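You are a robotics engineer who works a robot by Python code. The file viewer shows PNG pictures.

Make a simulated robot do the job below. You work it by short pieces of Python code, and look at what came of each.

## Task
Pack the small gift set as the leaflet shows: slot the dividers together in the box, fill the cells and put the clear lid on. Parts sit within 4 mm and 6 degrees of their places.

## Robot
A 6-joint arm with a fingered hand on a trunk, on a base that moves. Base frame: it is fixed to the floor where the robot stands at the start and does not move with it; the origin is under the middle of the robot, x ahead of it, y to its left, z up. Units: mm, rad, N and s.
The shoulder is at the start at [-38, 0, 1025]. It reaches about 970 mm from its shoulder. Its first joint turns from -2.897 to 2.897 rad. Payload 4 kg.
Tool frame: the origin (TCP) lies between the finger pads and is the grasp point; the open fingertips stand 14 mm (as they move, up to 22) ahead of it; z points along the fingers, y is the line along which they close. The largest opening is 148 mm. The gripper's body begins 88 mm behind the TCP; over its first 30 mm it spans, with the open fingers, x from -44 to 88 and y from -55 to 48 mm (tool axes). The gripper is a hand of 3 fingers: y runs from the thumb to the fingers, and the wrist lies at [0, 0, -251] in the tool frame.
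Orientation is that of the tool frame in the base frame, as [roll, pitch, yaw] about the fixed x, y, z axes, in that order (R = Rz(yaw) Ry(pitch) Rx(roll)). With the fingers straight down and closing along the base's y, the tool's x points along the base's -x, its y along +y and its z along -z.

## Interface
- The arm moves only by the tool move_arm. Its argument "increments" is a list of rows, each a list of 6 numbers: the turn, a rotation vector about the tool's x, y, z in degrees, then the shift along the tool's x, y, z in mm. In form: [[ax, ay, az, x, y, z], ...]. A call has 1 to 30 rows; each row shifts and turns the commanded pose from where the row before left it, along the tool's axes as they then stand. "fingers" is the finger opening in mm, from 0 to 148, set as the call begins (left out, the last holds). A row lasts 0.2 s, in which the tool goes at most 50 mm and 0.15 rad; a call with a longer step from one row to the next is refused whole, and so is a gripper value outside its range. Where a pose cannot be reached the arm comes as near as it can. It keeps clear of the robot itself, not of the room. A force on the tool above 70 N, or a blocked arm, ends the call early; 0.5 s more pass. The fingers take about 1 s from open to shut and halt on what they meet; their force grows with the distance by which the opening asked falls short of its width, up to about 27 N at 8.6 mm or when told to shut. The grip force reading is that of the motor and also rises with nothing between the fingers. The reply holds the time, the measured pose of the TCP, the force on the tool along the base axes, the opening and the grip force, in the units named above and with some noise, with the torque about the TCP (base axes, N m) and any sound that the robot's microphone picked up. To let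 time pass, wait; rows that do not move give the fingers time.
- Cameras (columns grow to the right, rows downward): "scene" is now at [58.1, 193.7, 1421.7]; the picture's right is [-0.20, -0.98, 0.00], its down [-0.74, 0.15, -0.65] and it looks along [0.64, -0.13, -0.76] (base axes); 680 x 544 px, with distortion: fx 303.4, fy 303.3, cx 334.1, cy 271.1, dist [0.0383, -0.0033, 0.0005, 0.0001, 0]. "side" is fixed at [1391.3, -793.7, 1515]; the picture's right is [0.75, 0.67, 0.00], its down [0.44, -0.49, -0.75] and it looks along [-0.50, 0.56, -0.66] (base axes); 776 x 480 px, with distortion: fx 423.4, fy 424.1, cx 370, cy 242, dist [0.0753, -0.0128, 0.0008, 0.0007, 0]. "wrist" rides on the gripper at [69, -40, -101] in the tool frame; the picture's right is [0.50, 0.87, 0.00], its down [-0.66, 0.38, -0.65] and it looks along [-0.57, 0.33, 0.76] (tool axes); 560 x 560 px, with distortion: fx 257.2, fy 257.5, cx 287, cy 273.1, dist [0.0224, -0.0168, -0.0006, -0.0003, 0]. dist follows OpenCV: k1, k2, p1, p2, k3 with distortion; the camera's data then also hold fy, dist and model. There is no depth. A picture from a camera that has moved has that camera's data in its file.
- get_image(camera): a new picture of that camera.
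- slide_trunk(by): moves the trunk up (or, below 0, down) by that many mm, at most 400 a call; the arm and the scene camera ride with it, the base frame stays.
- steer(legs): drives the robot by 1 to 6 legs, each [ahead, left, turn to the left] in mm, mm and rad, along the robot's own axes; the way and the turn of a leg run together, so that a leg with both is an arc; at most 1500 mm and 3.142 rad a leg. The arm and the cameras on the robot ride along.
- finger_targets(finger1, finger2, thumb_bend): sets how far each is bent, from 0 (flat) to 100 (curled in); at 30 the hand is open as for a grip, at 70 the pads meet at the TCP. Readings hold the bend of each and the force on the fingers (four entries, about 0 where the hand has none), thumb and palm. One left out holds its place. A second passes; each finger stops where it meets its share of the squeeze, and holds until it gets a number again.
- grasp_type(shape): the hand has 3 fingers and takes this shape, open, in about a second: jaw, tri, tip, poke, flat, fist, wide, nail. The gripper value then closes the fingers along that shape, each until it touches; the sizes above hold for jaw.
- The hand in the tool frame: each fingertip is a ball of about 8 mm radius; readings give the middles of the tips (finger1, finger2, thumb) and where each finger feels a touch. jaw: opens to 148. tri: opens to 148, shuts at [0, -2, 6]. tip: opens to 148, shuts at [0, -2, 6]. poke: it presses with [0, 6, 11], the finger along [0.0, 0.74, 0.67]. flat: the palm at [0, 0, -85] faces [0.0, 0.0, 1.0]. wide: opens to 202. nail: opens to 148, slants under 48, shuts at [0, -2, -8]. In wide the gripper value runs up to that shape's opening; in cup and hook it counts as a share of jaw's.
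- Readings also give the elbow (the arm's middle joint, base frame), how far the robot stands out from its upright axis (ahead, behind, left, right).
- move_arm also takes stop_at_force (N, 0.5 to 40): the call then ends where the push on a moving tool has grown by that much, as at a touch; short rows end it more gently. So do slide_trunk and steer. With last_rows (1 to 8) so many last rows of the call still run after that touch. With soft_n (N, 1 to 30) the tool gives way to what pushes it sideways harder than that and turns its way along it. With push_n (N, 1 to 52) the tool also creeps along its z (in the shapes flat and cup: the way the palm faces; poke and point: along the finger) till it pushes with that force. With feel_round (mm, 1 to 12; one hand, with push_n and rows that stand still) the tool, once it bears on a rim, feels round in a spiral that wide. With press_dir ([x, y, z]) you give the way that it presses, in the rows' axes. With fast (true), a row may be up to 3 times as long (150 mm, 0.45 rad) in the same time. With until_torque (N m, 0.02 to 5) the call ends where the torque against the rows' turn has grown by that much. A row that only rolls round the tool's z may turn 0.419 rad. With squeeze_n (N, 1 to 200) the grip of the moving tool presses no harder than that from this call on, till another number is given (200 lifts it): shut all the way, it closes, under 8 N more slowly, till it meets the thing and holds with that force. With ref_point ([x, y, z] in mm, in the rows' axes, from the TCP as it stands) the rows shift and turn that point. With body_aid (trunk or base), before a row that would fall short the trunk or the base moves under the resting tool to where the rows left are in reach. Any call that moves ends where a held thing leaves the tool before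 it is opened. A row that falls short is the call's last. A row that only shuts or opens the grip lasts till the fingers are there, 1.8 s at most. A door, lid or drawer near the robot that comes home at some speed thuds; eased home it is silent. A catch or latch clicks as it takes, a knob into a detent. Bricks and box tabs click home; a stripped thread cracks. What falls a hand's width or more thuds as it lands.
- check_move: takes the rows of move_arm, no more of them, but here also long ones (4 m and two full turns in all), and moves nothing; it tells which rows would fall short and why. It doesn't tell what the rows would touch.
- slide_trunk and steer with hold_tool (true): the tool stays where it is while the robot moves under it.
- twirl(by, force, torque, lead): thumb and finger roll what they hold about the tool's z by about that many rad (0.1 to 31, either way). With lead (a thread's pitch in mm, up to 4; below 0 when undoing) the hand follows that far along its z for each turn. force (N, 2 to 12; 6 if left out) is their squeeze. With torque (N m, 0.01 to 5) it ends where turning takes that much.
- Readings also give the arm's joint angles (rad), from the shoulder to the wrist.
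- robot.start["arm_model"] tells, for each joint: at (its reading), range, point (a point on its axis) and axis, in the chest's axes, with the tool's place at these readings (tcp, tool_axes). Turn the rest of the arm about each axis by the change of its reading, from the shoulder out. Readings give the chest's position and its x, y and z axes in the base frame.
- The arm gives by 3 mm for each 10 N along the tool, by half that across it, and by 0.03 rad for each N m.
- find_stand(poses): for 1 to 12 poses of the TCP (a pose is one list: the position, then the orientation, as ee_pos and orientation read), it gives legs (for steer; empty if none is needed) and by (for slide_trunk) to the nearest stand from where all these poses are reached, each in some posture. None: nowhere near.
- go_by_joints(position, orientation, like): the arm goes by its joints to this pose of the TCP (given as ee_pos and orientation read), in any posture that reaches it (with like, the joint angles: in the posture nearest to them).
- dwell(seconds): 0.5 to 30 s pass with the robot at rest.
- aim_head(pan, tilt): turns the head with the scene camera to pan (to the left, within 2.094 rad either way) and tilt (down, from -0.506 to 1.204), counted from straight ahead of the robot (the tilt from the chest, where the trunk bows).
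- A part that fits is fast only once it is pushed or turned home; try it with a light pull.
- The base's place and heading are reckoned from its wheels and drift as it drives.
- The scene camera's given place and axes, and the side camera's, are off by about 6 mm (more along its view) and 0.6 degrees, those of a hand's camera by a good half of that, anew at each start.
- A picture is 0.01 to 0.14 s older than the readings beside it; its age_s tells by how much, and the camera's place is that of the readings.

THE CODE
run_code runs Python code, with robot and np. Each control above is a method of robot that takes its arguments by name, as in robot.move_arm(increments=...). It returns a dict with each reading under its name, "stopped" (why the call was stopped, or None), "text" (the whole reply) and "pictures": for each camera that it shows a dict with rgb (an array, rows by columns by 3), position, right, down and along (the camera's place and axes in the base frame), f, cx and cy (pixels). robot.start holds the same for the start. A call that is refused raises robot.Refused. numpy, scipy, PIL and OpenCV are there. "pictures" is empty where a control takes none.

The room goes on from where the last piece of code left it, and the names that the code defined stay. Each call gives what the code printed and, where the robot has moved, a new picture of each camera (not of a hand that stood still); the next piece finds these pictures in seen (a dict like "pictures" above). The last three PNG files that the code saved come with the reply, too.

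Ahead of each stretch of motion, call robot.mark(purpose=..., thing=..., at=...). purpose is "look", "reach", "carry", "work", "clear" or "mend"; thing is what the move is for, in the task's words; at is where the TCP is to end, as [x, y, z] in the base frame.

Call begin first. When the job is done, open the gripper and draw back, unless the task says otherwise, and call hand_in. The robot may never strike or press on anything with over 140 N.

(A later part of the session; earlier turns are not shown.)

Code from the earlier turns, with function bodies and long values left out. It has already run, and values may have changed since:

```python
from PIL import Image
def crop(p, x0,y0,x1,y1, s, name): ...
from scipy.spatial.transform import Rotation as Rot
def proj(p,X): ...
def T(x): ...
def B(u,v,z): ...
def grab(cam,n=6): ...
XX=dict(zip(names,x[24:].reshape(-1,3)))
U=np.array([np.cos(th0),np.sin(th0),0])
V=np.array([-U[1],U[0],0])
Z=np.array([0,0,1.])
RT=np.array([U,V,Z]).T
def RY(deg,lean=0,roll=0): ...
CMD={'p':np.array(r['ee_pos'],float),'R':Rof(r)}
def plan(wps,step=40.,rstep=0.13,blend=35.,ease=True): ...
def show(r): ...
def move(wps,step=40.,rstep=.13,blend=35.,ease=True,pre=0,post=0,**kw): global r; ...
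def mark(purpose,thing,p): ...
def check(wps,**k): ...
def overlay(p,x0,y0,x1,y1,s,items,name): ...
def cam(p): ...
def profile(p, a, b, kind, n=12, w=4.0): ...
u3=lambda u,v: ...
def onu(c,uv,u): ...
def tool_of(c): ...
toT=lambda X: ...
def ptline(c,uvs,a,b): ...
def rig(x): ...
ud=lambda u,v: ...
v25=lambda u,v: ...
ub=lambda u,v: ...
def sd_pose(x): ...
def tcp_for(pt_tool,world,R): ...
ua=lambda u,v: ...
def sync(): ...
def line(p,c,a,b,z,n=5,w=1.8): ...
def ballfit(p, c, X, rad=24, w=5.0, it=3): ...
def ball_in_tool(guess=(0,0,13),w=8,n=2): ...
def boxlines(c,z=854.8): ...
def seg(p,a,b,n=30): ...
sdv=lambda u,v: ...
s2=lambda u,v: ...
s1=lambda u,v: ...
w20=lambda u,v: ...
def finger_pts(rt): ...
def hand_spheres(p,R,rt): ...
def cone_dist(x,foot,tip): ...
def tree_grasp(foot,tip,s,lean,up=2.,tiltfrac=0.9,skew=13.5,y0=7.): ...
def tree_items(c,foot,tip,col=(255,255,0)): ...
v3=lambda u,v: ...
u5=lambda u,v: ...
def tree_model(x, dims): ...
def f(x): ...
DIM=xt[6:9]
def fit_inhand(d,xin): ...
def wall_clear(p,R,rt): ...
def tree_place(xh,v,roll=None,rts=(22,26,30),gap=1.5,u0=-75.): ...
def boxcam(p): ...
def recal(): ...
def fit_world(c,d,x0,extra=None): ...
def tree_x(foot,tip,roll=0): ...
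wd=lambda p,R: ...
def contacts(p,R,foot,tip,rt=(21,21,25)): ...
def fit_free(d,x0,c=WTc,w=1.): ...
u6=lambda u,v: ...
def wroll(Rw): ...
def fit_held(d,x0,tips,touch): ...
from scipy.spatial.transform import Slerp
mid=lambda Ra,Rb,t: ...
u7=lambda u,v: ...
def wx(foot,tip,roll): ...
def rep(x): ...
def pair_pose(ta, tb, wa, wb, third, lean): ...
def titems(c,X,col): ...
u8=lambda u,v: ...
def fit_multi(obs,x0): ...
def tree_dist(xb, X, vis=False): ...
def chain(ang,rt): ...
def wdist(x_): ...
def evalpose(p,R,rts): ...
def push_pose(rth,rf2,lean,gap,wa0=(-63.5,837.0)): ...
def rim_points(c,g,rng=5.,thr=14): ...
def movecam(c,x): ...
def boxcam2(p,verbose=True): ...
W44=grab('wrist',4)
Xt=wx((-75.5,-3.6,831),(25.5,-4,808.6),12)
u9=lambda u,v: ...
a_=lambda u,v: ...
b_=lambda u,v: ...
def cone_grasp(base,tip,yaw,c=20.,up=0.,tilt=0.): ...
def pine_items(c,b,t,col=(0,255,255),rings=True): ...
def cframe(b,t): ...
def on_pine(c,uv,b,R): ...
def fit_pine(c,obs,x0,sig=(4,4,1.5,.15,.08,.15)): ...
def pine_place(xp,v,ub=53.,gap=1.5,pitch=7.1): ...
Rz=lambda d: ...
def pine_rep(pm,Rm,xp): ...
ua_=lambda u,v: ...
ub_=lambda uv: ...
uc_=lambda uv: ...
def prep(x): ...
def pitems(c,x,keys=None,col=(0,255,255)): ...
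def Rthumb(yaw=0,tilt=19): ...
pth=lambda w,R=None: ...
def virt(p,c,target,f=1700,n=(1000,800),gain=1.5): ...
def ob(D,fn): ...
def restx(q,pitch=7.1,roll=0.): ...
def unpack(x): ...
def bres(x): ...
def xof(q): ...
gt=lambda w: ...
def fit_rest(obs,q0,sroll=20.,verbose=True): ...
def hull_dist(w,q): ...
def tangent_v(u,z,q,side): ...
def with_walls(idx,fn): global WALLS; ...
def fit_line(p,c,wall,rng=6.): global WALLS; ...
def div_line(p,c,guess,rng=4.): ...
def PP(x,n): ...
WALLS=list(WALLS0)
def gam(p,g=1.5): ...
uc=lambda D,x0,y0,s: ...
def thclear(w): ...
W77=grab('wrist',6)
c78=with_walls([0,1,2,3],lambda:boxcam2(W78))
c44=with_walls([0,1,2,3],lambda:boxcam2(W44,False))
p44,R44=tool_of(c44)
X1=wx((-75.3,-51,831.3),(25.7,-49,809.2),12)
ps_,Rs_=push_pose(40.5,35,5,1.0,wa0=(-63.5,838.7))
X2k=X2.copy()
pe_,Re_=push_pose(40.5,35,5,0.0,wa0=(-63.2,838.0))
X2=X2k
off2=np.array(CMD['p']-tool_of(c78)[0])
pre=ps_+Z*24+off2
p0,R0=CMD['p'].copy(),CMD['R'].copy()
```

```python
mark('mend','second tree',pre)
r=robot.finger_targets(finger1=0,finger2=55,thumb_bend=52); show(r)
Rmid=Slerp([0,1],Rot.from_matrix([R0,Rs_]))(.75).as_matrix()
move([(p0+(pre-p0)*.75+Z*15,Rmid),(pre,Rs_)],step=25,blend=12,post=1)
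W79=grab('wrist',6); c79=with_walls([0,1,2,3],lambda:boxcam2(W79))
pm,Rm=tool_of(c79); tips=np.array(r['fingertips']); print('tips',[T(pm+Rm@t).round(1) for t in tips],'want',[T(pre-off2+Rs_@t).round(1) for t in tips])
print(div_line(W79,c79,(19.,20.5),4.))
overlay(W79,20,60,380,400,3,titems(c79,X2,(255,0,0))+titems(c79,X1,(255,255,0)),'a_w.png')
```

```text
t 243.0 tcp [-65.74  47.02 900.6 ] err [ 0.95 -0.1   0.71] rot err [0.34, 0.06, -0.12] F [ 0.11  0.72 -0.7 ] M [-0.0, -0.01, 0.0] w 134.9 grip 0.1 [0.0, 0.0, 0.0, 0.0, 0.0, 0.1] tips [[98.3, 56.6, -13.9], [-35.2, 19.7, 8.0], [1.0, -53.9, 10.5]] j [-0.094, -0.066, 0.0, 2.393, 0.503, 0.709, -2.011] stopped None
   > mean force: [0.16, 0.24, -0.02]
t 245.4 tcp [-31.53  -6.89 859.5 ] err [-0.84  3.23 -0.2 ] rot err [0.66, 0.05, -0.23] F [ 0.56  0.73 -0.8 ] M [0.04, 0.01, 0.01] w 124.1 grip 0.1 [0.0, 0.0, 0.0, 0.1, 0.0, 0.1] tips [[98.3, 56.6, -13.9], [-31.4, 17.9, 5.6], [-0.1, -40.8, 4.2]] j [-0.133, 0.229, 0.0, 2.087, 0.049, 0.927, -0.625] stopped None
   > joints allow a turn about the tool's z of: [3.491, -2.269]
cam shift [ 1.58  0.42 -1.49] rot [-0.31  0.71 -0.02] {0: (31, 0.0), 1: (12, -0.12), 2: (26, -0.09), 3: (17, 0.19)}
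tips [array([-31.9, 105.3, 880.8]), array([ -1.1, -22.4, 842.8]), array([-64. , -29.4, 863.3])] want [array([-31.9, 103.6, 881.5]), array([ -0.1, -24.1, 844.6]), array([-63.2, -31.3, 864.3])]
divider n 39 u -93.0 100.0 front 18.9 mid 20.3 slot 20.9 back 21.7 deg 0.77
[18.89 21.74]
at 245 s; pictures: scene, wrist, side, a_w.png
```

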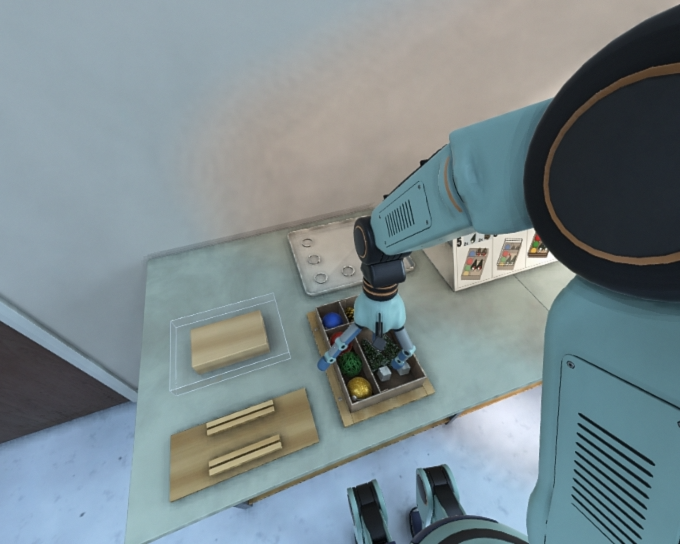

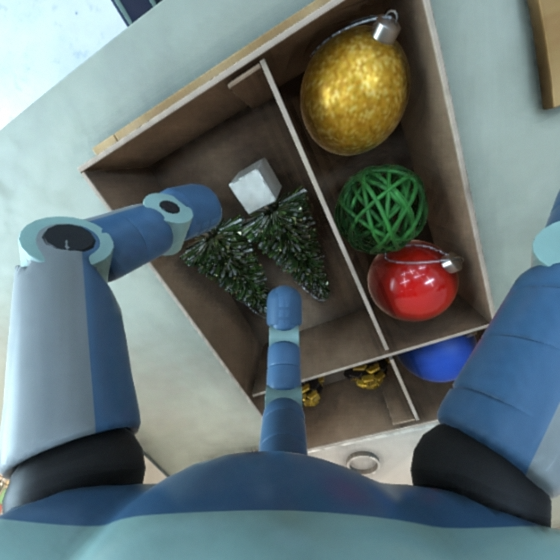

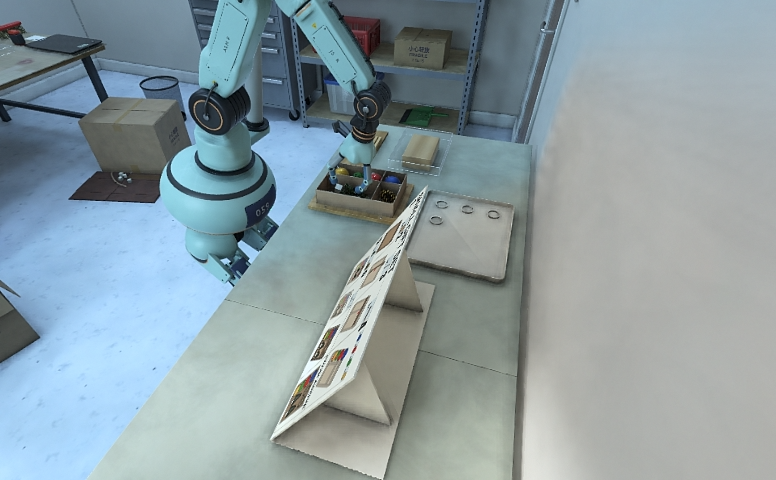

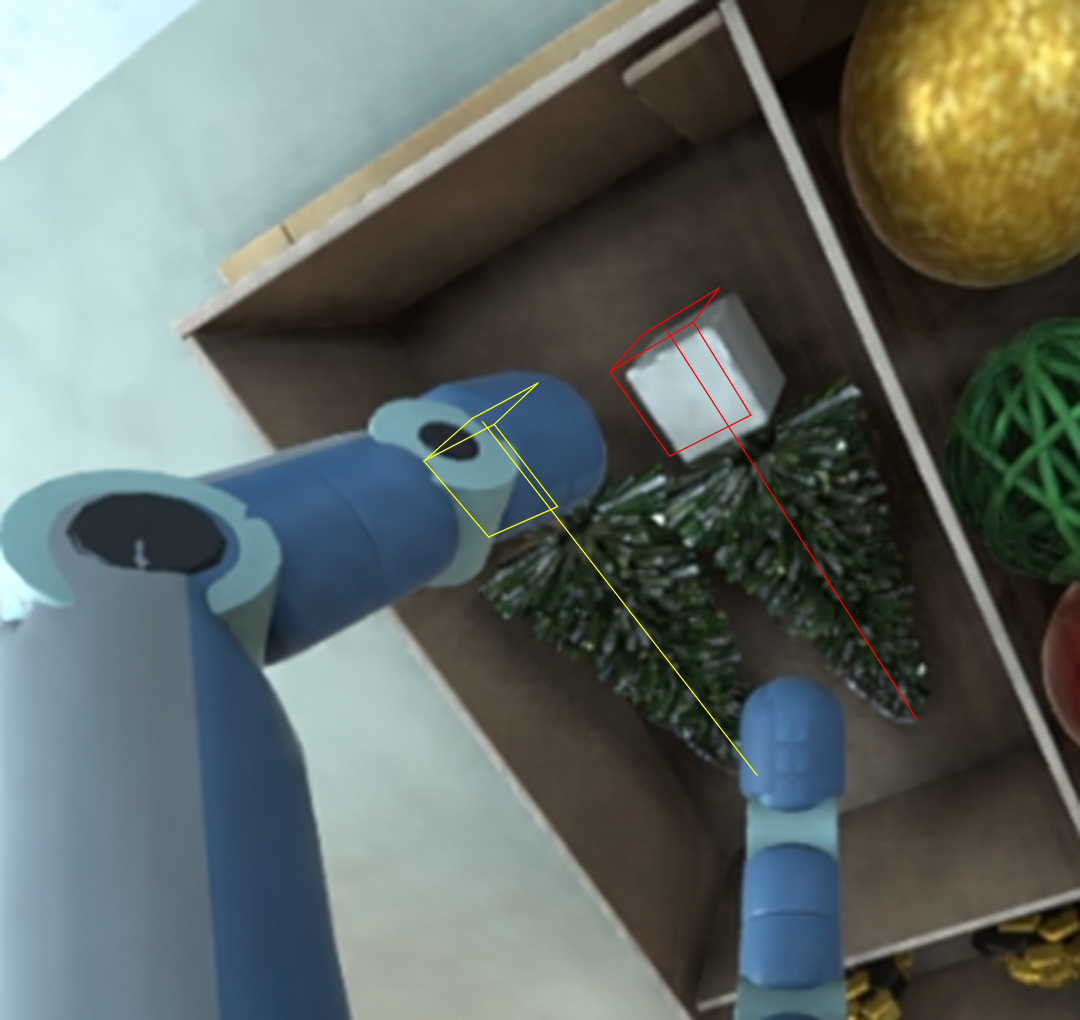

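```python
crop(gam(W79,1.3),215,145,345,315,6,'a_s.png')
d2=uc(dict(b=(624,374),c=(703,326),f=(736,292),a=(686,465),d=(760,421),tip=(917,717)),20,60,3)
X2p,e=fit_world(c79,d2,X2); print(e); rep(X2p)
P,_=tree_model(X2p,DIM); print({k:T(v).round(1) for k,v in P.items()})
overlay(W79,215,145,345,315,6,titems(c79,X2p,(255,0,0)),'a_w.png')
```

```text
1.669998669749827
foot [-72.59 -10.38 830.41] tip [ 28.1   -5.4  807.36] mid [-22.24  -7.89 818.89] yaw 2.8 roll 14.3
{'b': array([-70.6, -21.1, 836.7]), 'c': array([-70.5,  -3.8, 841. ]), 'a': array([-53.8, -20.3, 832.8]), 'd': array([-53.7,  -3. , 837.1]), 'e': array([-74.7, -16.9, 819.9]), 'f': array([-74.6,   0.4, 824.1]), 'tip': array([ 28.1,  -5.4, 807.4])}
at 245 s; pictures: a_s.png, a_w.png
```

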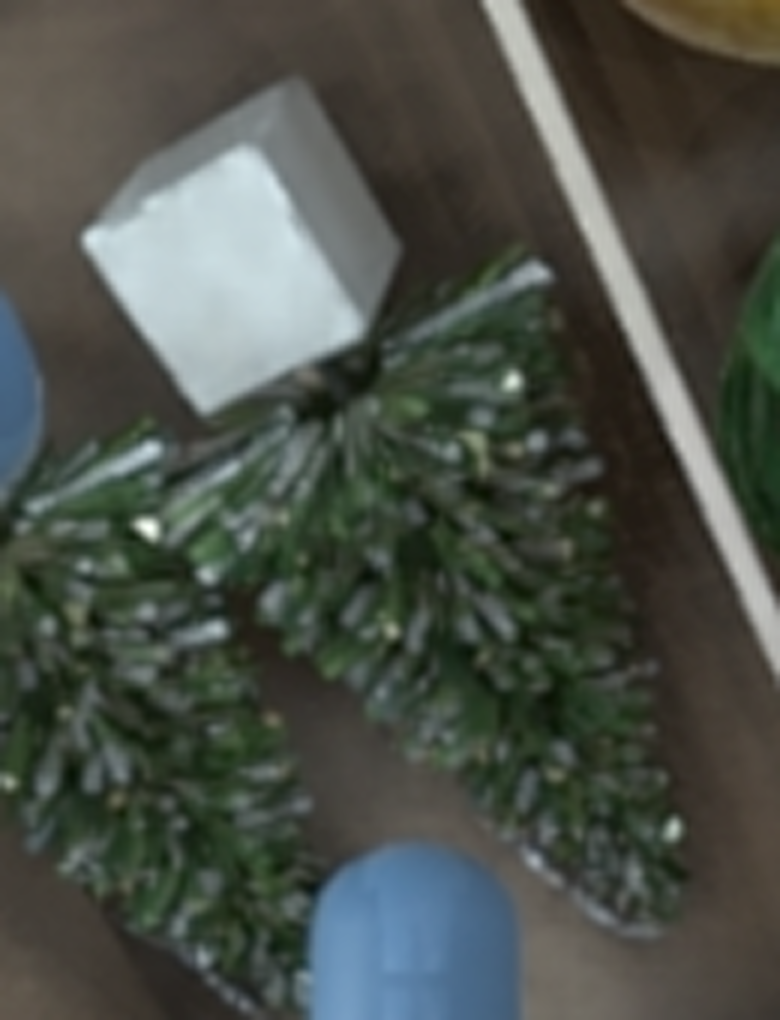

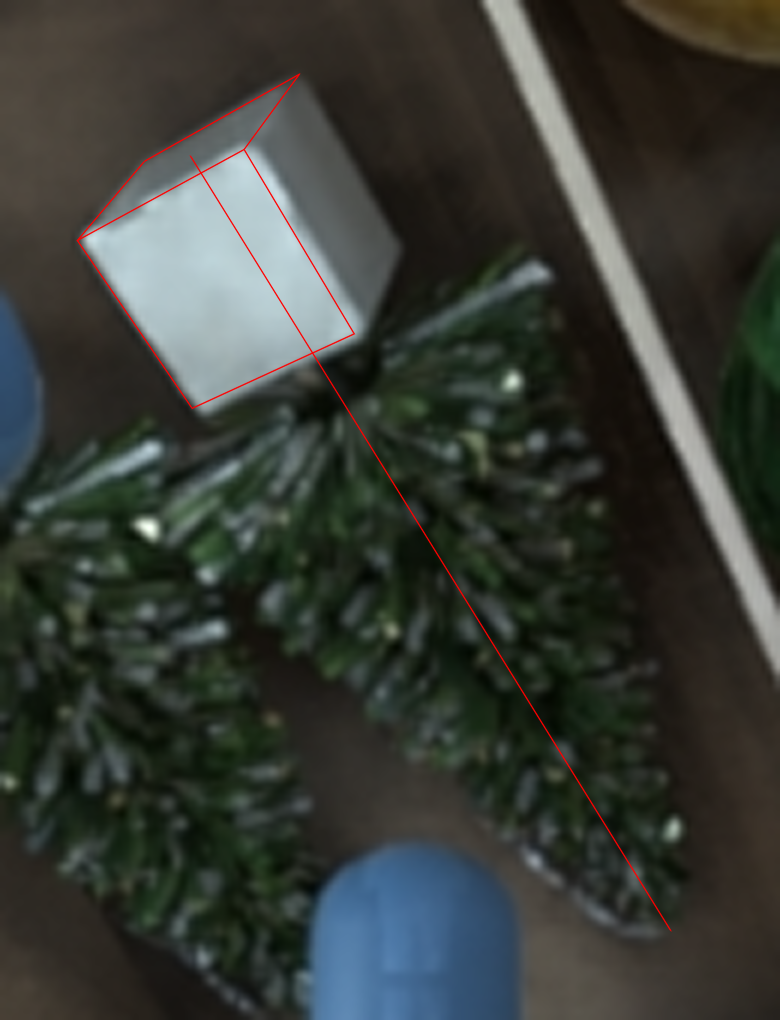

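```python
def push_pose2(X,gap,wa0,lean=5):
    ta,tb=tips[2],tips[1]; L=np.linalg.norm(ta-tb)
    vs=np.arange(-40,-18,.05); wa=np.array([wa0[0],vs[np.argmin([abs(tree_dist((wa0[0],v,wa0[1]),X)-8.3-gap) for v in vs])],wa0[1]])
    s_=8+L*.99; R2=Rot.from_rotvec(X[3:6]).as_matrix(); ax=T(X[:3]+R2[:,0]*s_); dd=21.8-.2*(s_-44)+gap; wb=ax+dd*np.array([0,-np.cos(.35),np.sin(.35)])
    return pair_pose(ta,tb,wa,wb,None,lean)
X2=wx((-72.6,-10.4,830.4),(28.1,-5.4,808.2),13)
ps_,Rs_=push_pose2(X2,1.5,(-63.0,839.3))
X2t=wx((-72.6,-3.6,830.4),(28.1,-3.6,808.2),13)
pe_,Re_=push_pose2(X2t,0,(-63.0,838.3))
for p_,R_ in((ps_,Rs_),(pe_,Re_),(p44,R44)): print(T(p_+R_@tips[2]),T(p_+R_@tips[1]),evalpose(p_,R_,(111,36,40.8)))
dR=CMD['R']@Rm.T; off2=CMD['p']-pm; print(RT.T@off2,np.degrees(RT.T@Rot.from_matrix(dR).as_rotvec()))
mark('mend','second tree',pe_+off2)
move([(ps_+off2+Z*6,dR@Rs_),(ps_+off2,dR@Rs_)],step=6,blend=2,stop_at_force=4)
if not r['stopped']: move([(pe_+off2-V*.8,dR@Re_)],step=1.8,ease=False,post=1)
W80=grab('wrist',6); c80=with_walls([0,1,2,3],lambda:boxcam2(W80))
pm,Rm=tool_of(c80); print('tips',[T(pm+Rm@t).round(1) for t in np.array(r['fingertips'])])
overlay(W80,130,120,370,360,4.5,titems(c80,X2t,(255,0,0))+titems(c80,X1,(255,255,0)),'a_w.png')
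```

```text
[-63.  -29.6 839.3] [  0.39 -23.   820.17] {'f1': [8.3, 98.4, 72.5, 81.1, 848.0], 'f2': [7.2, 10.8, 3.9, 0.6, 811.3], 'th': [24.9, 3.5, 3.6, 0.8, 829.1]}
[-63.   -21.95 838.3 ] [  0.75 -18.4  819.57] {'f1': [11.3, 101.9, 76.4, 83.3, 847.3], 'f2': [7.5, 14.6, 0.1, -3.6, 810.7], 'th': [24.4, 8.6, -2.5, -6.5, 828.1]}
[-65.   -23.67 838.63] [ -1.01 -19.97 820.79] {'f1': [10.8, 100.5, 75.1, 82.4, 848.1], 'f2': [10.2, 13.3, 1.4, -2.4, 811.9], 'th': [22.2, 8.5, -1.8, -5.3, 828.4]}
[-0.55 -3.35  1.06] [-0.31 -0.83  0.23]
t 247.1 tcp [-30.02  -9.12 836.9 ] err [-0.58  1.39  0.51] rot err [0.43, 0.35, -0.27] F [ 0.18 -1.29 -0.6 ] M [0.01, -0.0, 0.03] w 124.1 grip 0.0 [0.0, 0.1, 0.0, 0.0, 0.0, 0.1] tips [[98.3, 56.6, -13.9], [-31.4, 17.9, 5.6], [-0.1, -40.8, 4.2]] j [-0.129, 0.267, 0.0, 2.108, 0.047, 0.848, -0.621] stopped None
   > joints allow a turn about the tool's z of: [3.491, -2.269]
t 248.0 tcp [-28.51  -3.44 835.6 ] err [-0.13  1.9  -0.01] rot err [0.14, 0.3, -0.19] F [-1.17  0.1   0.5 ] M [-0.02, 0.01, -0.01] w 124.1 grip 0.0 [0.0, 0.0, 0.0, 0.0, 0.1, 0.0] tips [[98.3, 56.6, -13.9], [-31.4, 17.9, 5.6], [0.0, -40.8, 6.0]] j [-0.138, 0.269, 0.0, 2.112, 0.059, 0.834, -0.578] stopped None
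   > joints allow a turn about the tool's z of: [3.491, -2.443]
cam shift [ 1.38 -0.49 -0.78] rot [0.05 0.09 0.07] {0: (25, -0.02), 1: (6, 0.02), 2: (15, -0.04), 3: (9, -0.08)}
tips [array([-24.2, 108.9, 856.7]), array([  1.1, -20.4, 820.1]), array([-63.3, -23.9, 836.7])]
at 248 s; pictures: scene, wrist, side, a_w.png
```

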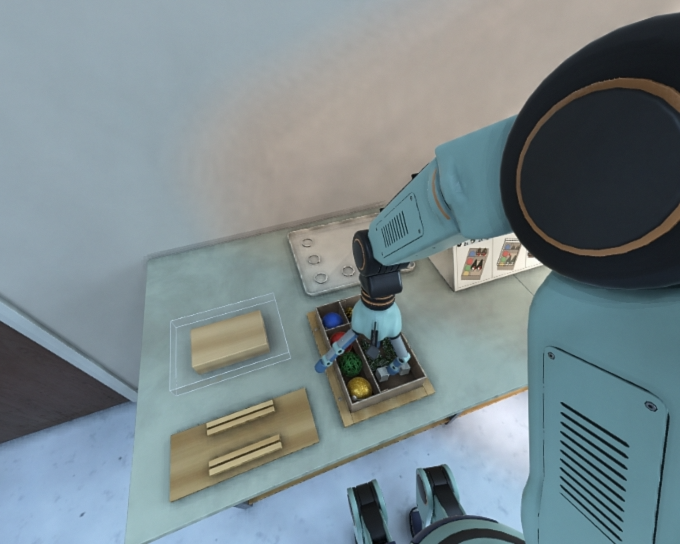

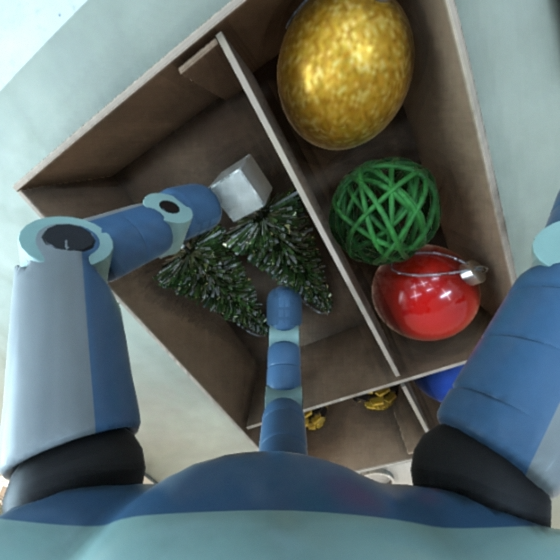

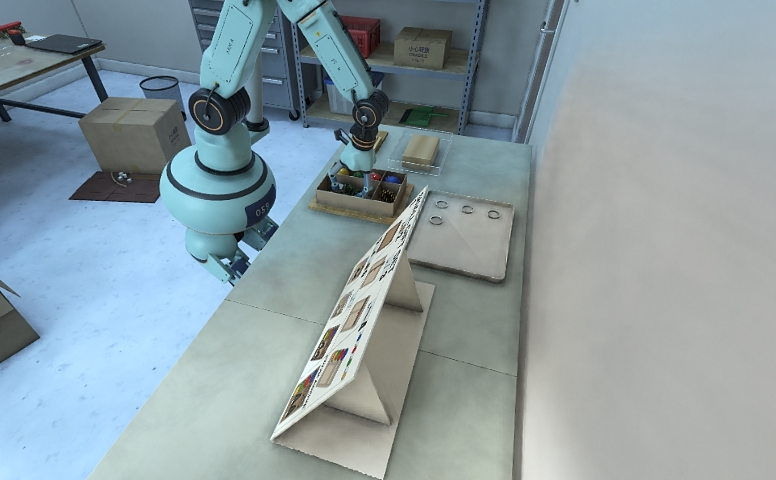

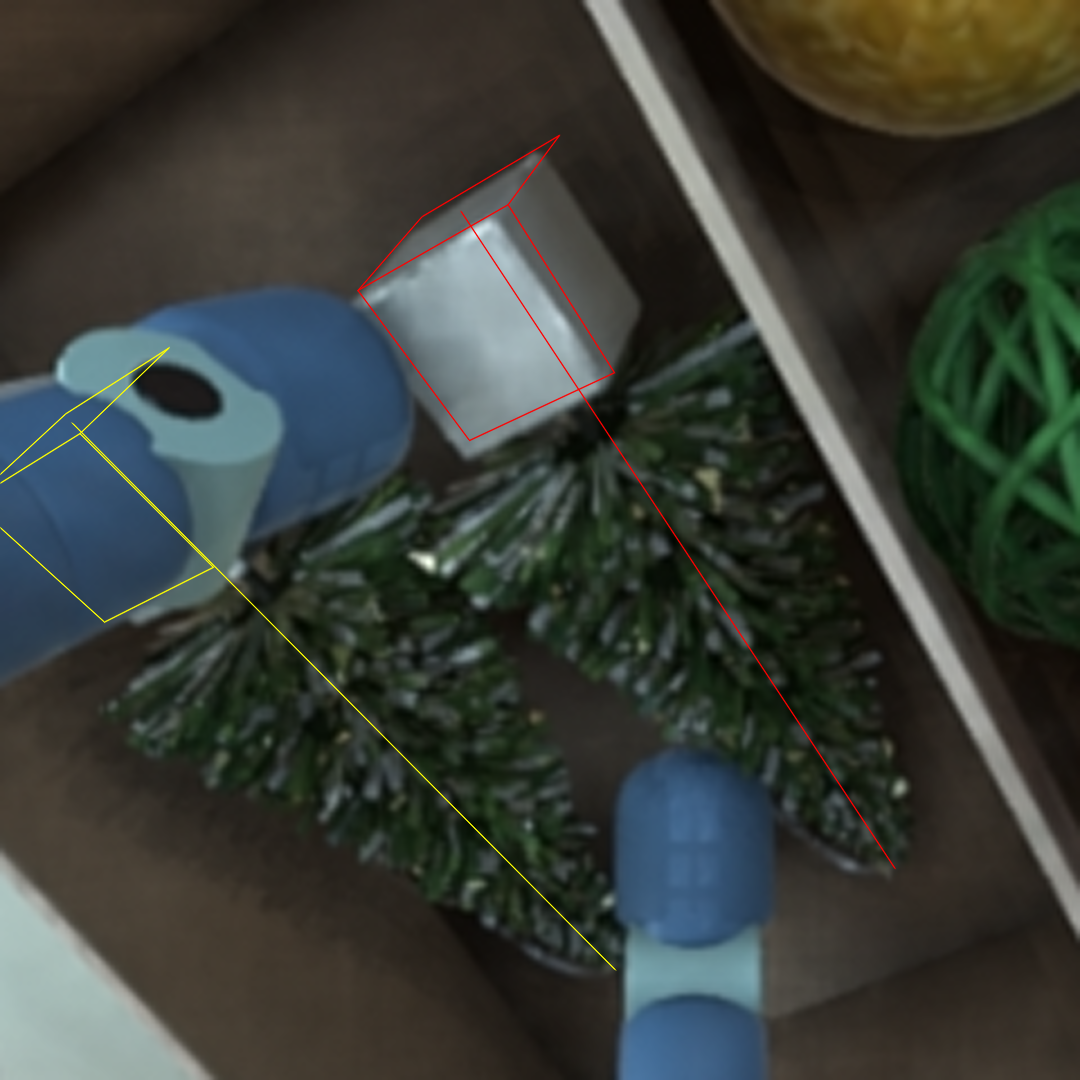

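```python
d2=uc(dict(b=(351,303),c=(488,218),f=(538,150),a=(468,459),d=(603,388),tip=(890,872)),130,120,4.5)
X2q,e=fit_world(c80,d2,X2t); print(e); rep(X2q)
print(div_line(W80,c80,(19.,20.5),4.))
print('Xt',T(Xt[:3]))
overlay(W80,130,120,370,360,4.5,titems(c80,X2q,(255,0,0)),'a_w.png')
```

```text
1.4883412321299485
foot [-72.01  -5.72 830.08] tip [ 29.02  -4.16 808.05] mid [-21.49  -4.94 819.07] yaw 0.9 roll 11.8
divider n 37 u -93.0 90.0 front 18.8 mid 20.2 slot 20.8 back 21.6 deg 0.75
[18.83 21.6 ]
Xt [-75.5  -3.6 831. ]
at 248 s; pictures: a_w.png
```

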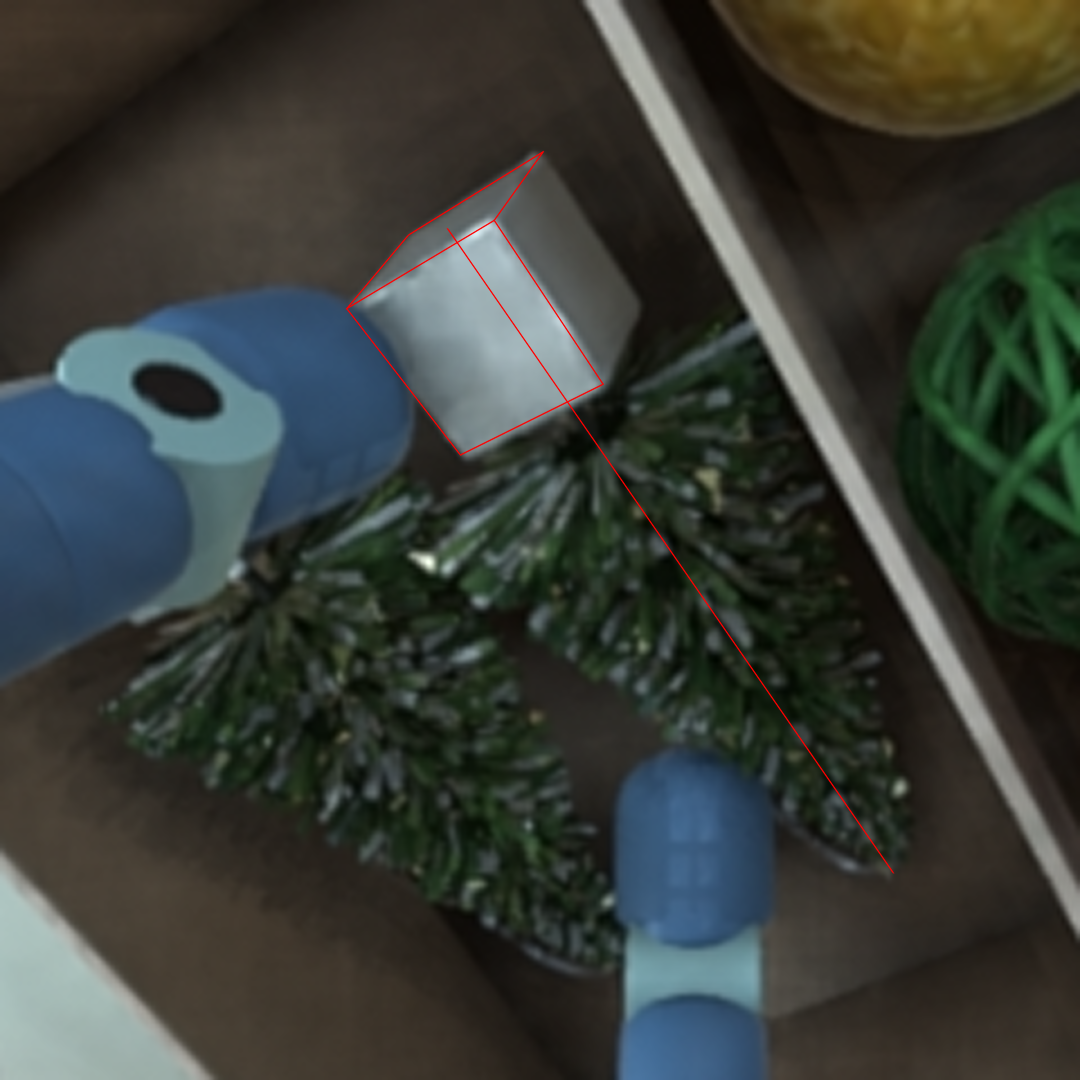

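```python
pn=CMD['p']-U*3.2+V*2.2-Z*.3
mark('mend','second tree',pn)
move([(pn,CMD['R'])],step=1.4,ease=False,post=1)
W81=grab('wrist',6); c81=with_walls([0,1,2,3],lambda:boxcam2(W81))
pm,Rm=tool_of(c81); print('tips',[T(pm+Rm@t).round(1) for t in np.array(r['fingertips'])])
print(div_line(W81,c81,(19.,20.5),4.))
overlay(W81,130,120,370,360,4.5,titems(c81,X2q,(255,0,0)),'a_w.png')
```

```text
t 248.9 tcp [-31.18  -2.54 836.3 ] err [0.4  0.59 0.99] rot err [0.14, 0.3, -0.19] F [-0.18  0.08  0.1 ] M [0.04, 0.0, -0.01] w 124.1 grip 0.1 [0.0, 0.0, 0.0, 0.1, 0.0, 0.0] tips [[98.3, 56.6, -13.9], [-31.4, 17.9, 5.6], [0.0, -40.8, 6.0]] j [-0.14, 0.262, 0.0, 2.124, 0.061, 0.829, -0.576] stopped None
   > joints allow a turn about the tool's z of: [3.491, -2.443]
cam shift [ 0.26 -0.5  -0.4 ] rot [0.04 0.25 0.09] {0: (26, -0.02), 1: (7, -0.01), 2: (15, -0.03), 3: (5, -0.24)}
tips [array([-27.6, 109.8, 857. ]), array([ -2.1, -19.4, 820.3]), array([-66.5, -23. , 837.1])]
divider n 37 u -93.0 90.0 front 18.6 mid 20.2 slot 20.9 back 21.8 deg 0.86
[18.56 21.76]
at 249 s; pictures: scene, wrist, side, a_w.png
```

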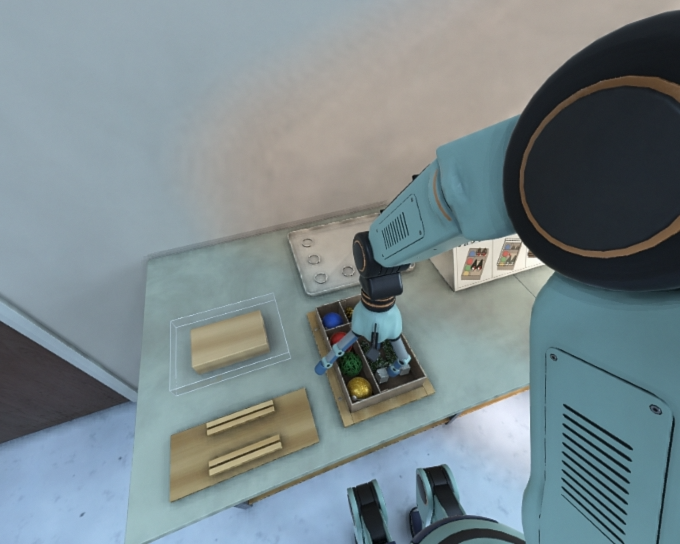

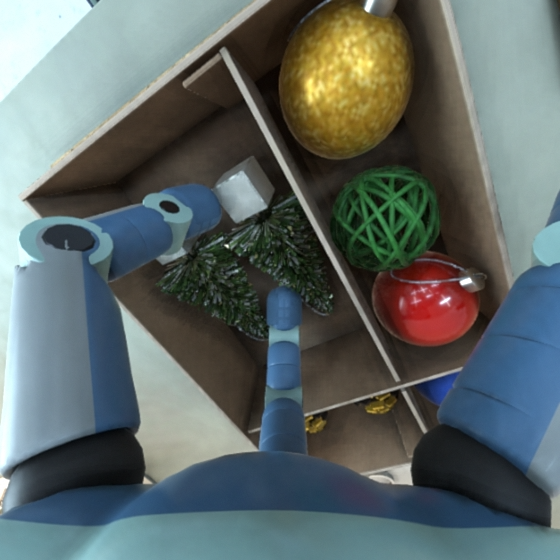

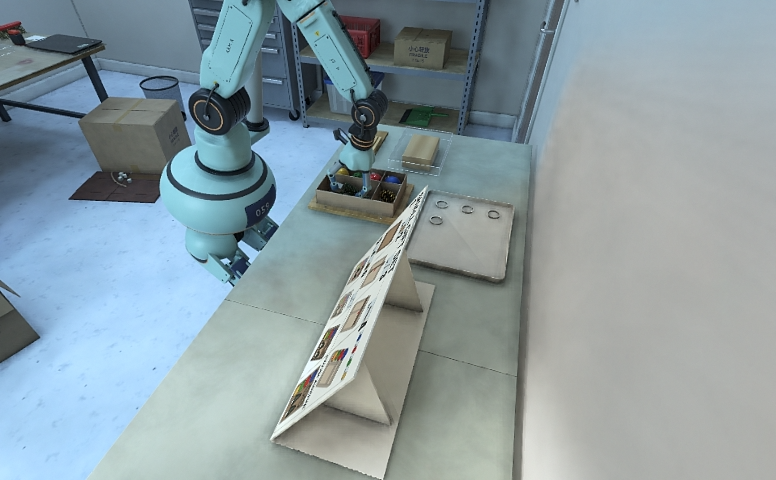

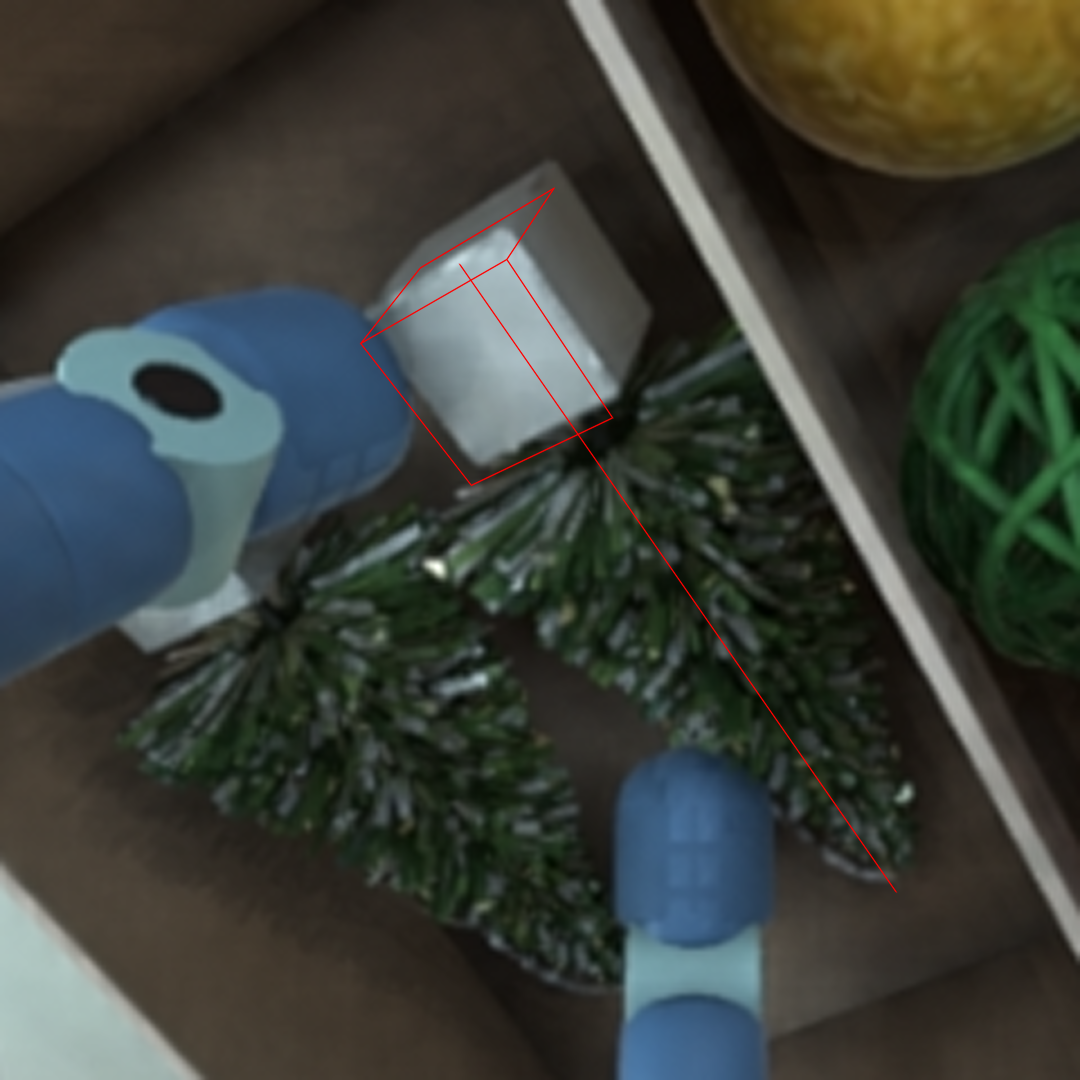

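```python
d2=uc(dict(b=(364,313),c=(503,226),f=(550,158),a=(480,468),d=(615,398),tip=(890,878)),130,120,4.5)
X2r,e=fit_world(c81,d2,X2t); print(e); rep(X2r); X2=X2r.copy()
print({k:T(v).round(1) for k,v in XX.items() if k[0] in 'lk'})
crop(gam(W77,1.1),230,290,450,410,5,'a_w.png')
S=grab('scene',8); crop(S,160,285,305,400,7,'a_s.png'); D_=grab('side',8); crop(D_,380,120,460,182,12,'a_d.png')
```

```text
1.6851612054469438
foot [-73.99  -4.18 830.66] tip [ 26.89  -3.49 807.94] mid [-23.55  -3.83 819.3 ] yaw 0.4 roll 10.8
{'kBL': array([196. , 382.7, 813.9]), 'kBR': array([193.2, 157.9, 815.7]), 'kFL': array([ 36.3, 383.4, 815.2]), 'kFR': array([ 35.7, 158.2, 814.4]), 'lBL': array([194.1, 382.9, 842.7]), 'lBR': array([192.7, 157.5, 844.4]), 'lFL': array([ 36.5, 384.1, 842.3]), 'lFR': array([ 35.5, 157.7, 842.6])}
at 249 s; pictures: a_w.png, a_s.png, a_d.png
```

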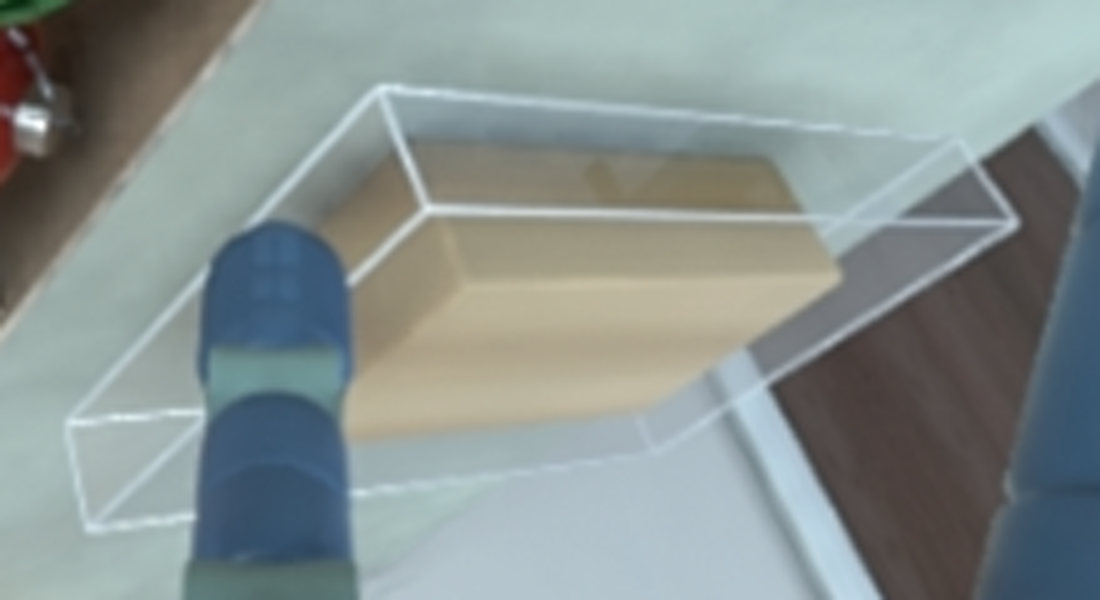

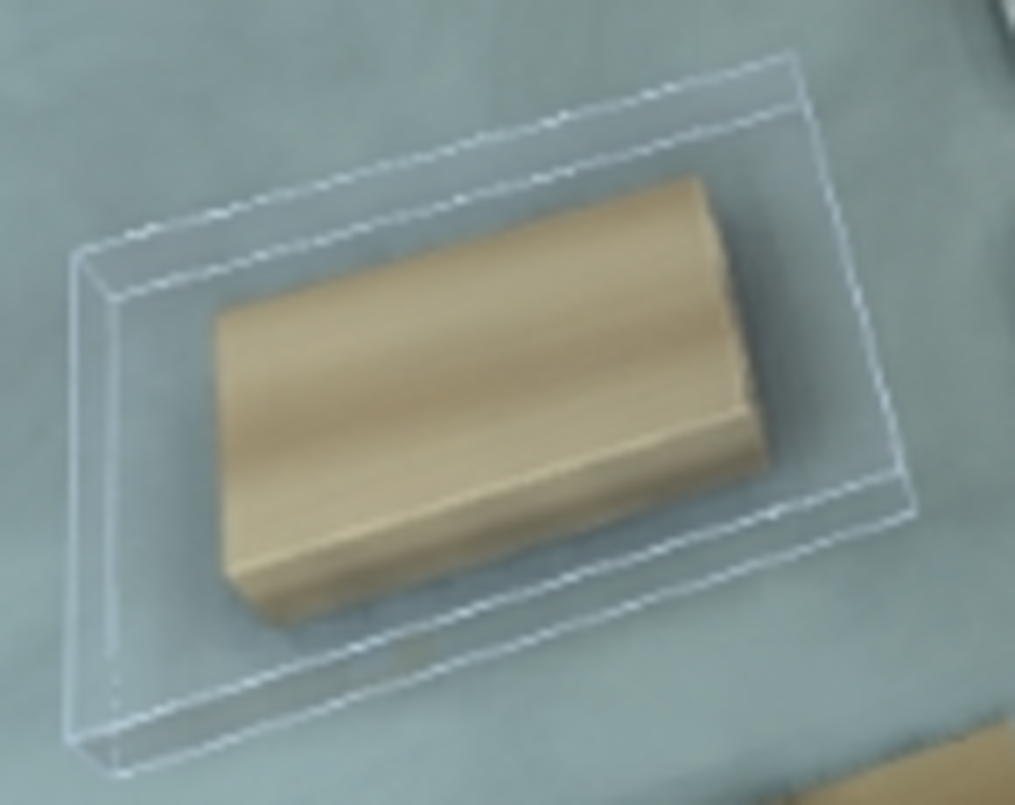

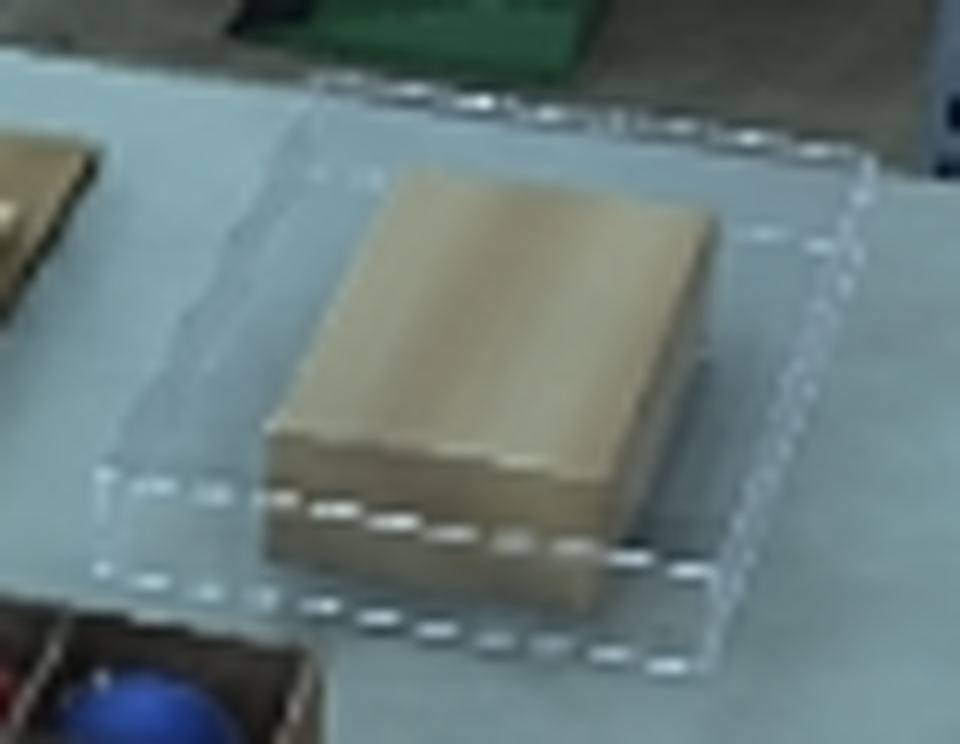

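```python
Rl=RY(-45); pl=B(85,25,922)
wps=[(CMD['p']-V*2.5+Z*5,CMD['R']),(CMD['p']-V*3+Z*55,CMD['R']),(pl,Rl)]
rows,_,_=plan(wps,28,.13,18)
p_,R_=CMD['p'].copy(),CMD['R'].copy()
for row in rows:
    p_=p_+R_@np.array(row[3:]); R_=R_@Rot.from_rotvec(np.radians(row[:3])).as_matrix(); print(T(p_).round(0),{k:v[:2] for k,v in evalpose(p_-off2,R_,(111,36,40.8)).items()})
print(check(wps+[(B(114.7,235,900),RY(0)),(B(114.7,235,836),RY(0))]), wd(B(114.7,235,836),RY(0)), wd(B(114.7,235,920),RY(0)))
```

```text
[-32.  -5. 843.] {'f1': [16.4, 105.4], 'f2': [14.6, 16.0], 'th': [21.9, 12.0]}
[-32.  -6. 873.] {'f1': [40.0, 127.0], 'f2': [29.4, 32.5], 'th': [32.8, 30.3]}
[-22.  -4. 892.] {'f1': [56.8, 144.8], 'f2': [33.8, 52.8], 'th': [46.8, 46.2]}
[  2.   3. 899.] {'f1': [65.7, 160.0], 'f2': [27.8, 73.2], 'th': [48.2, 55.4]}
[ 27.   9. 906.] {'f1': [73.6, 175.0], 'f2': [33.5, 93.6], 'th': [49.7, 71.1]}
[ 52.  16. 913.] {'f1': [81.1, 189.5], 'f2': [42.7, 115.3], 'th': [51.9, 87.2]}
[ 76.  23. 920.] {'f1': [88.1, 203.3], 'f2': [48.1, 139.3], 'th': [51.3, 103.6]}
[ 85.  25. 922.] {'f1': [90.5, 208.0], 'f2': [51.5, 148.0], 'th': [53.4, 109.3]}
every row is in reach
fingertips at the last pose, as now bent (base frame): [[605.0, 214.0, 852.0], [739.0, 232.0, 832.0], [735.0, 165.0, 831.0]] 561.8689590614093 576.9039011453742
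at 249 s; pictures: scene, wrist, side
```

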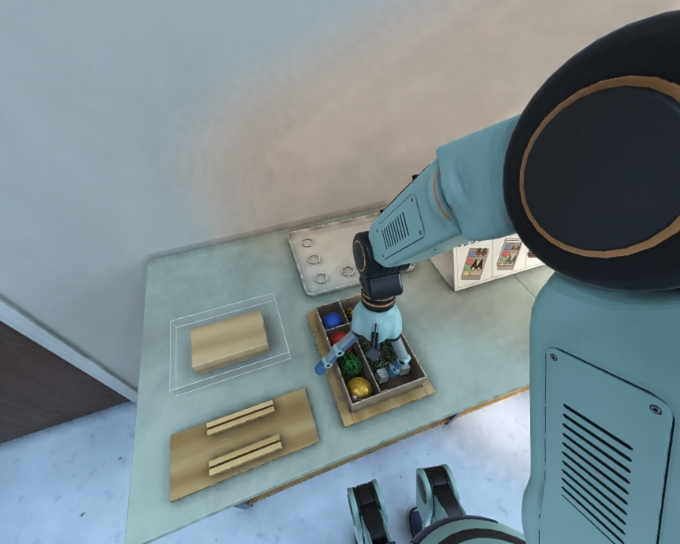

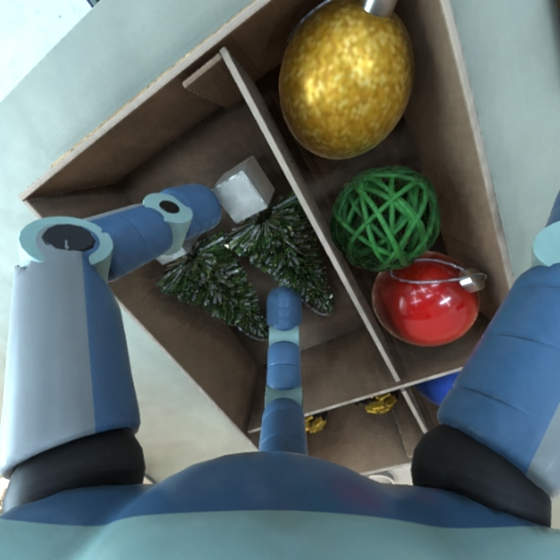

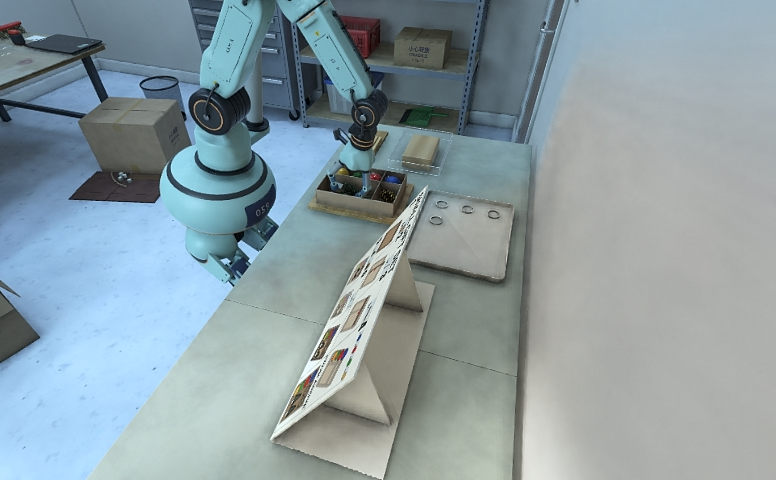

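```python
mark('clear','second tree',pl)
move(wps,step=28,blend=18)
mark('reach','clear lid',B(114.7,235,900))
r=robot.grasp_type(shape='wide'); show(r); print(r['text'])
W82=grab('wrist',8); c82=with_walls([0,1,2,3],lambda:boxcam2(W82))
print(div_line(W82,c82,(19.,21.5),4.))
v82=virt(W82,c82,(10,0,825),f=720,n=(1000,1000),gain=1.4); Image.fromarray(v82['rgb']).save('a_s.png')
crop(W82,0,0,560,560,2,'a_w.png')
```

```text
t 251.1 tcp [ 84.64  25.57 922.2 ] err [-0.36  0.57  0.2 ] rot err [0.51, 0.14, -0.17] F [0.61 0.6  0.6 ] M [-0.03, 0.0, -0.01] w 124.1 grip 0.1 [0.0, 0.0, 0.1, 0.0, 0.0, 0.1] tips [[98.3, 56.6, -13.9], [-31.4, 17.9, 5.6], [0.0, -40.8, 5.0]] j [-0.246, 0.208, 0.0, 1.859, -0.051, 0.894, -0.644] stopped None
   > joints allow a turn about the tool's z of: [3.665, -2.269]
t 252.0 tcp [ 84.46  25.43 922.2 ] err [-0.54  0.43  0.2 ] rot err [0.39, 0.1, -0.28] F [ 0.05 -0.13  0.7 ] M [0.0, 0.01, 0.04] w 201.0 grip 0.0 [0.0, 0.1, 0.0, 0.1, 0.0, 0.0] tips [[95.7, 54.9, -12.9], [-93.7, 54.3, -10.6], [-0.8, -108.1, -13.5]] j [-0.246, 0.206, 0.0, 1.861, -0.051, 0.892, -0.644] stopped None
t: 252.0
ee_pos: [777.5, -1.0, 922.2]
orientation: [3.138, -0.006, 2.782]
ft_force: [0.1, -0.1, 0.7]
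ft_torque: [0.0, 0.01, 0.04]
width: 201.0
finger_force: 0.0
shape: wide
bend: [4.0, 6.0, 0.0]
finger forces: [0.0, 0.1, 0.0, 0.1, 0.0, 0.0]
fingertips: [[95.7, 54.9, -12.9], [-93.7, 54.3, -10.6], [-0.8, -108.1, -13.5]]
joint angles: [-0.246, 0.206, 0.0, 1.861, -0.051, 0.892, -0.644]
elbow: [532.8, -158.0, 1359.6]
trunk travel left (down, up): [-178.0, 139.0]
robot x, y, heading: [406.5, -225.5, 0.295]
stands out: [539.0, 313.0, 348.0, 260.0]
chest position: [343.5, -245.3, 1032.1]
chest axes: [[0.9401, 0.2854, -0.1866], [-0.2905, 0.9569, 0.0], [0.1785, 0.0542, 0.9824]]
head pan, tilt: [-0.202, 0.86]
stops so far: 1
cam shift [ 0.86 -1.43 -0.27] rot [-0.04  0.01  0.04] {1: (26, 0.01), 2: (19, 0.01), 3: (17, -0.0)}
divider n 21 u -4.0 100.0 front 18.6 mid 19.9 slot 20.5 back 21.3 deg 0.72
[18.6  21.28]
at 252 s; pictures: scene, wrist, side, a_s.png, a_w.png
```

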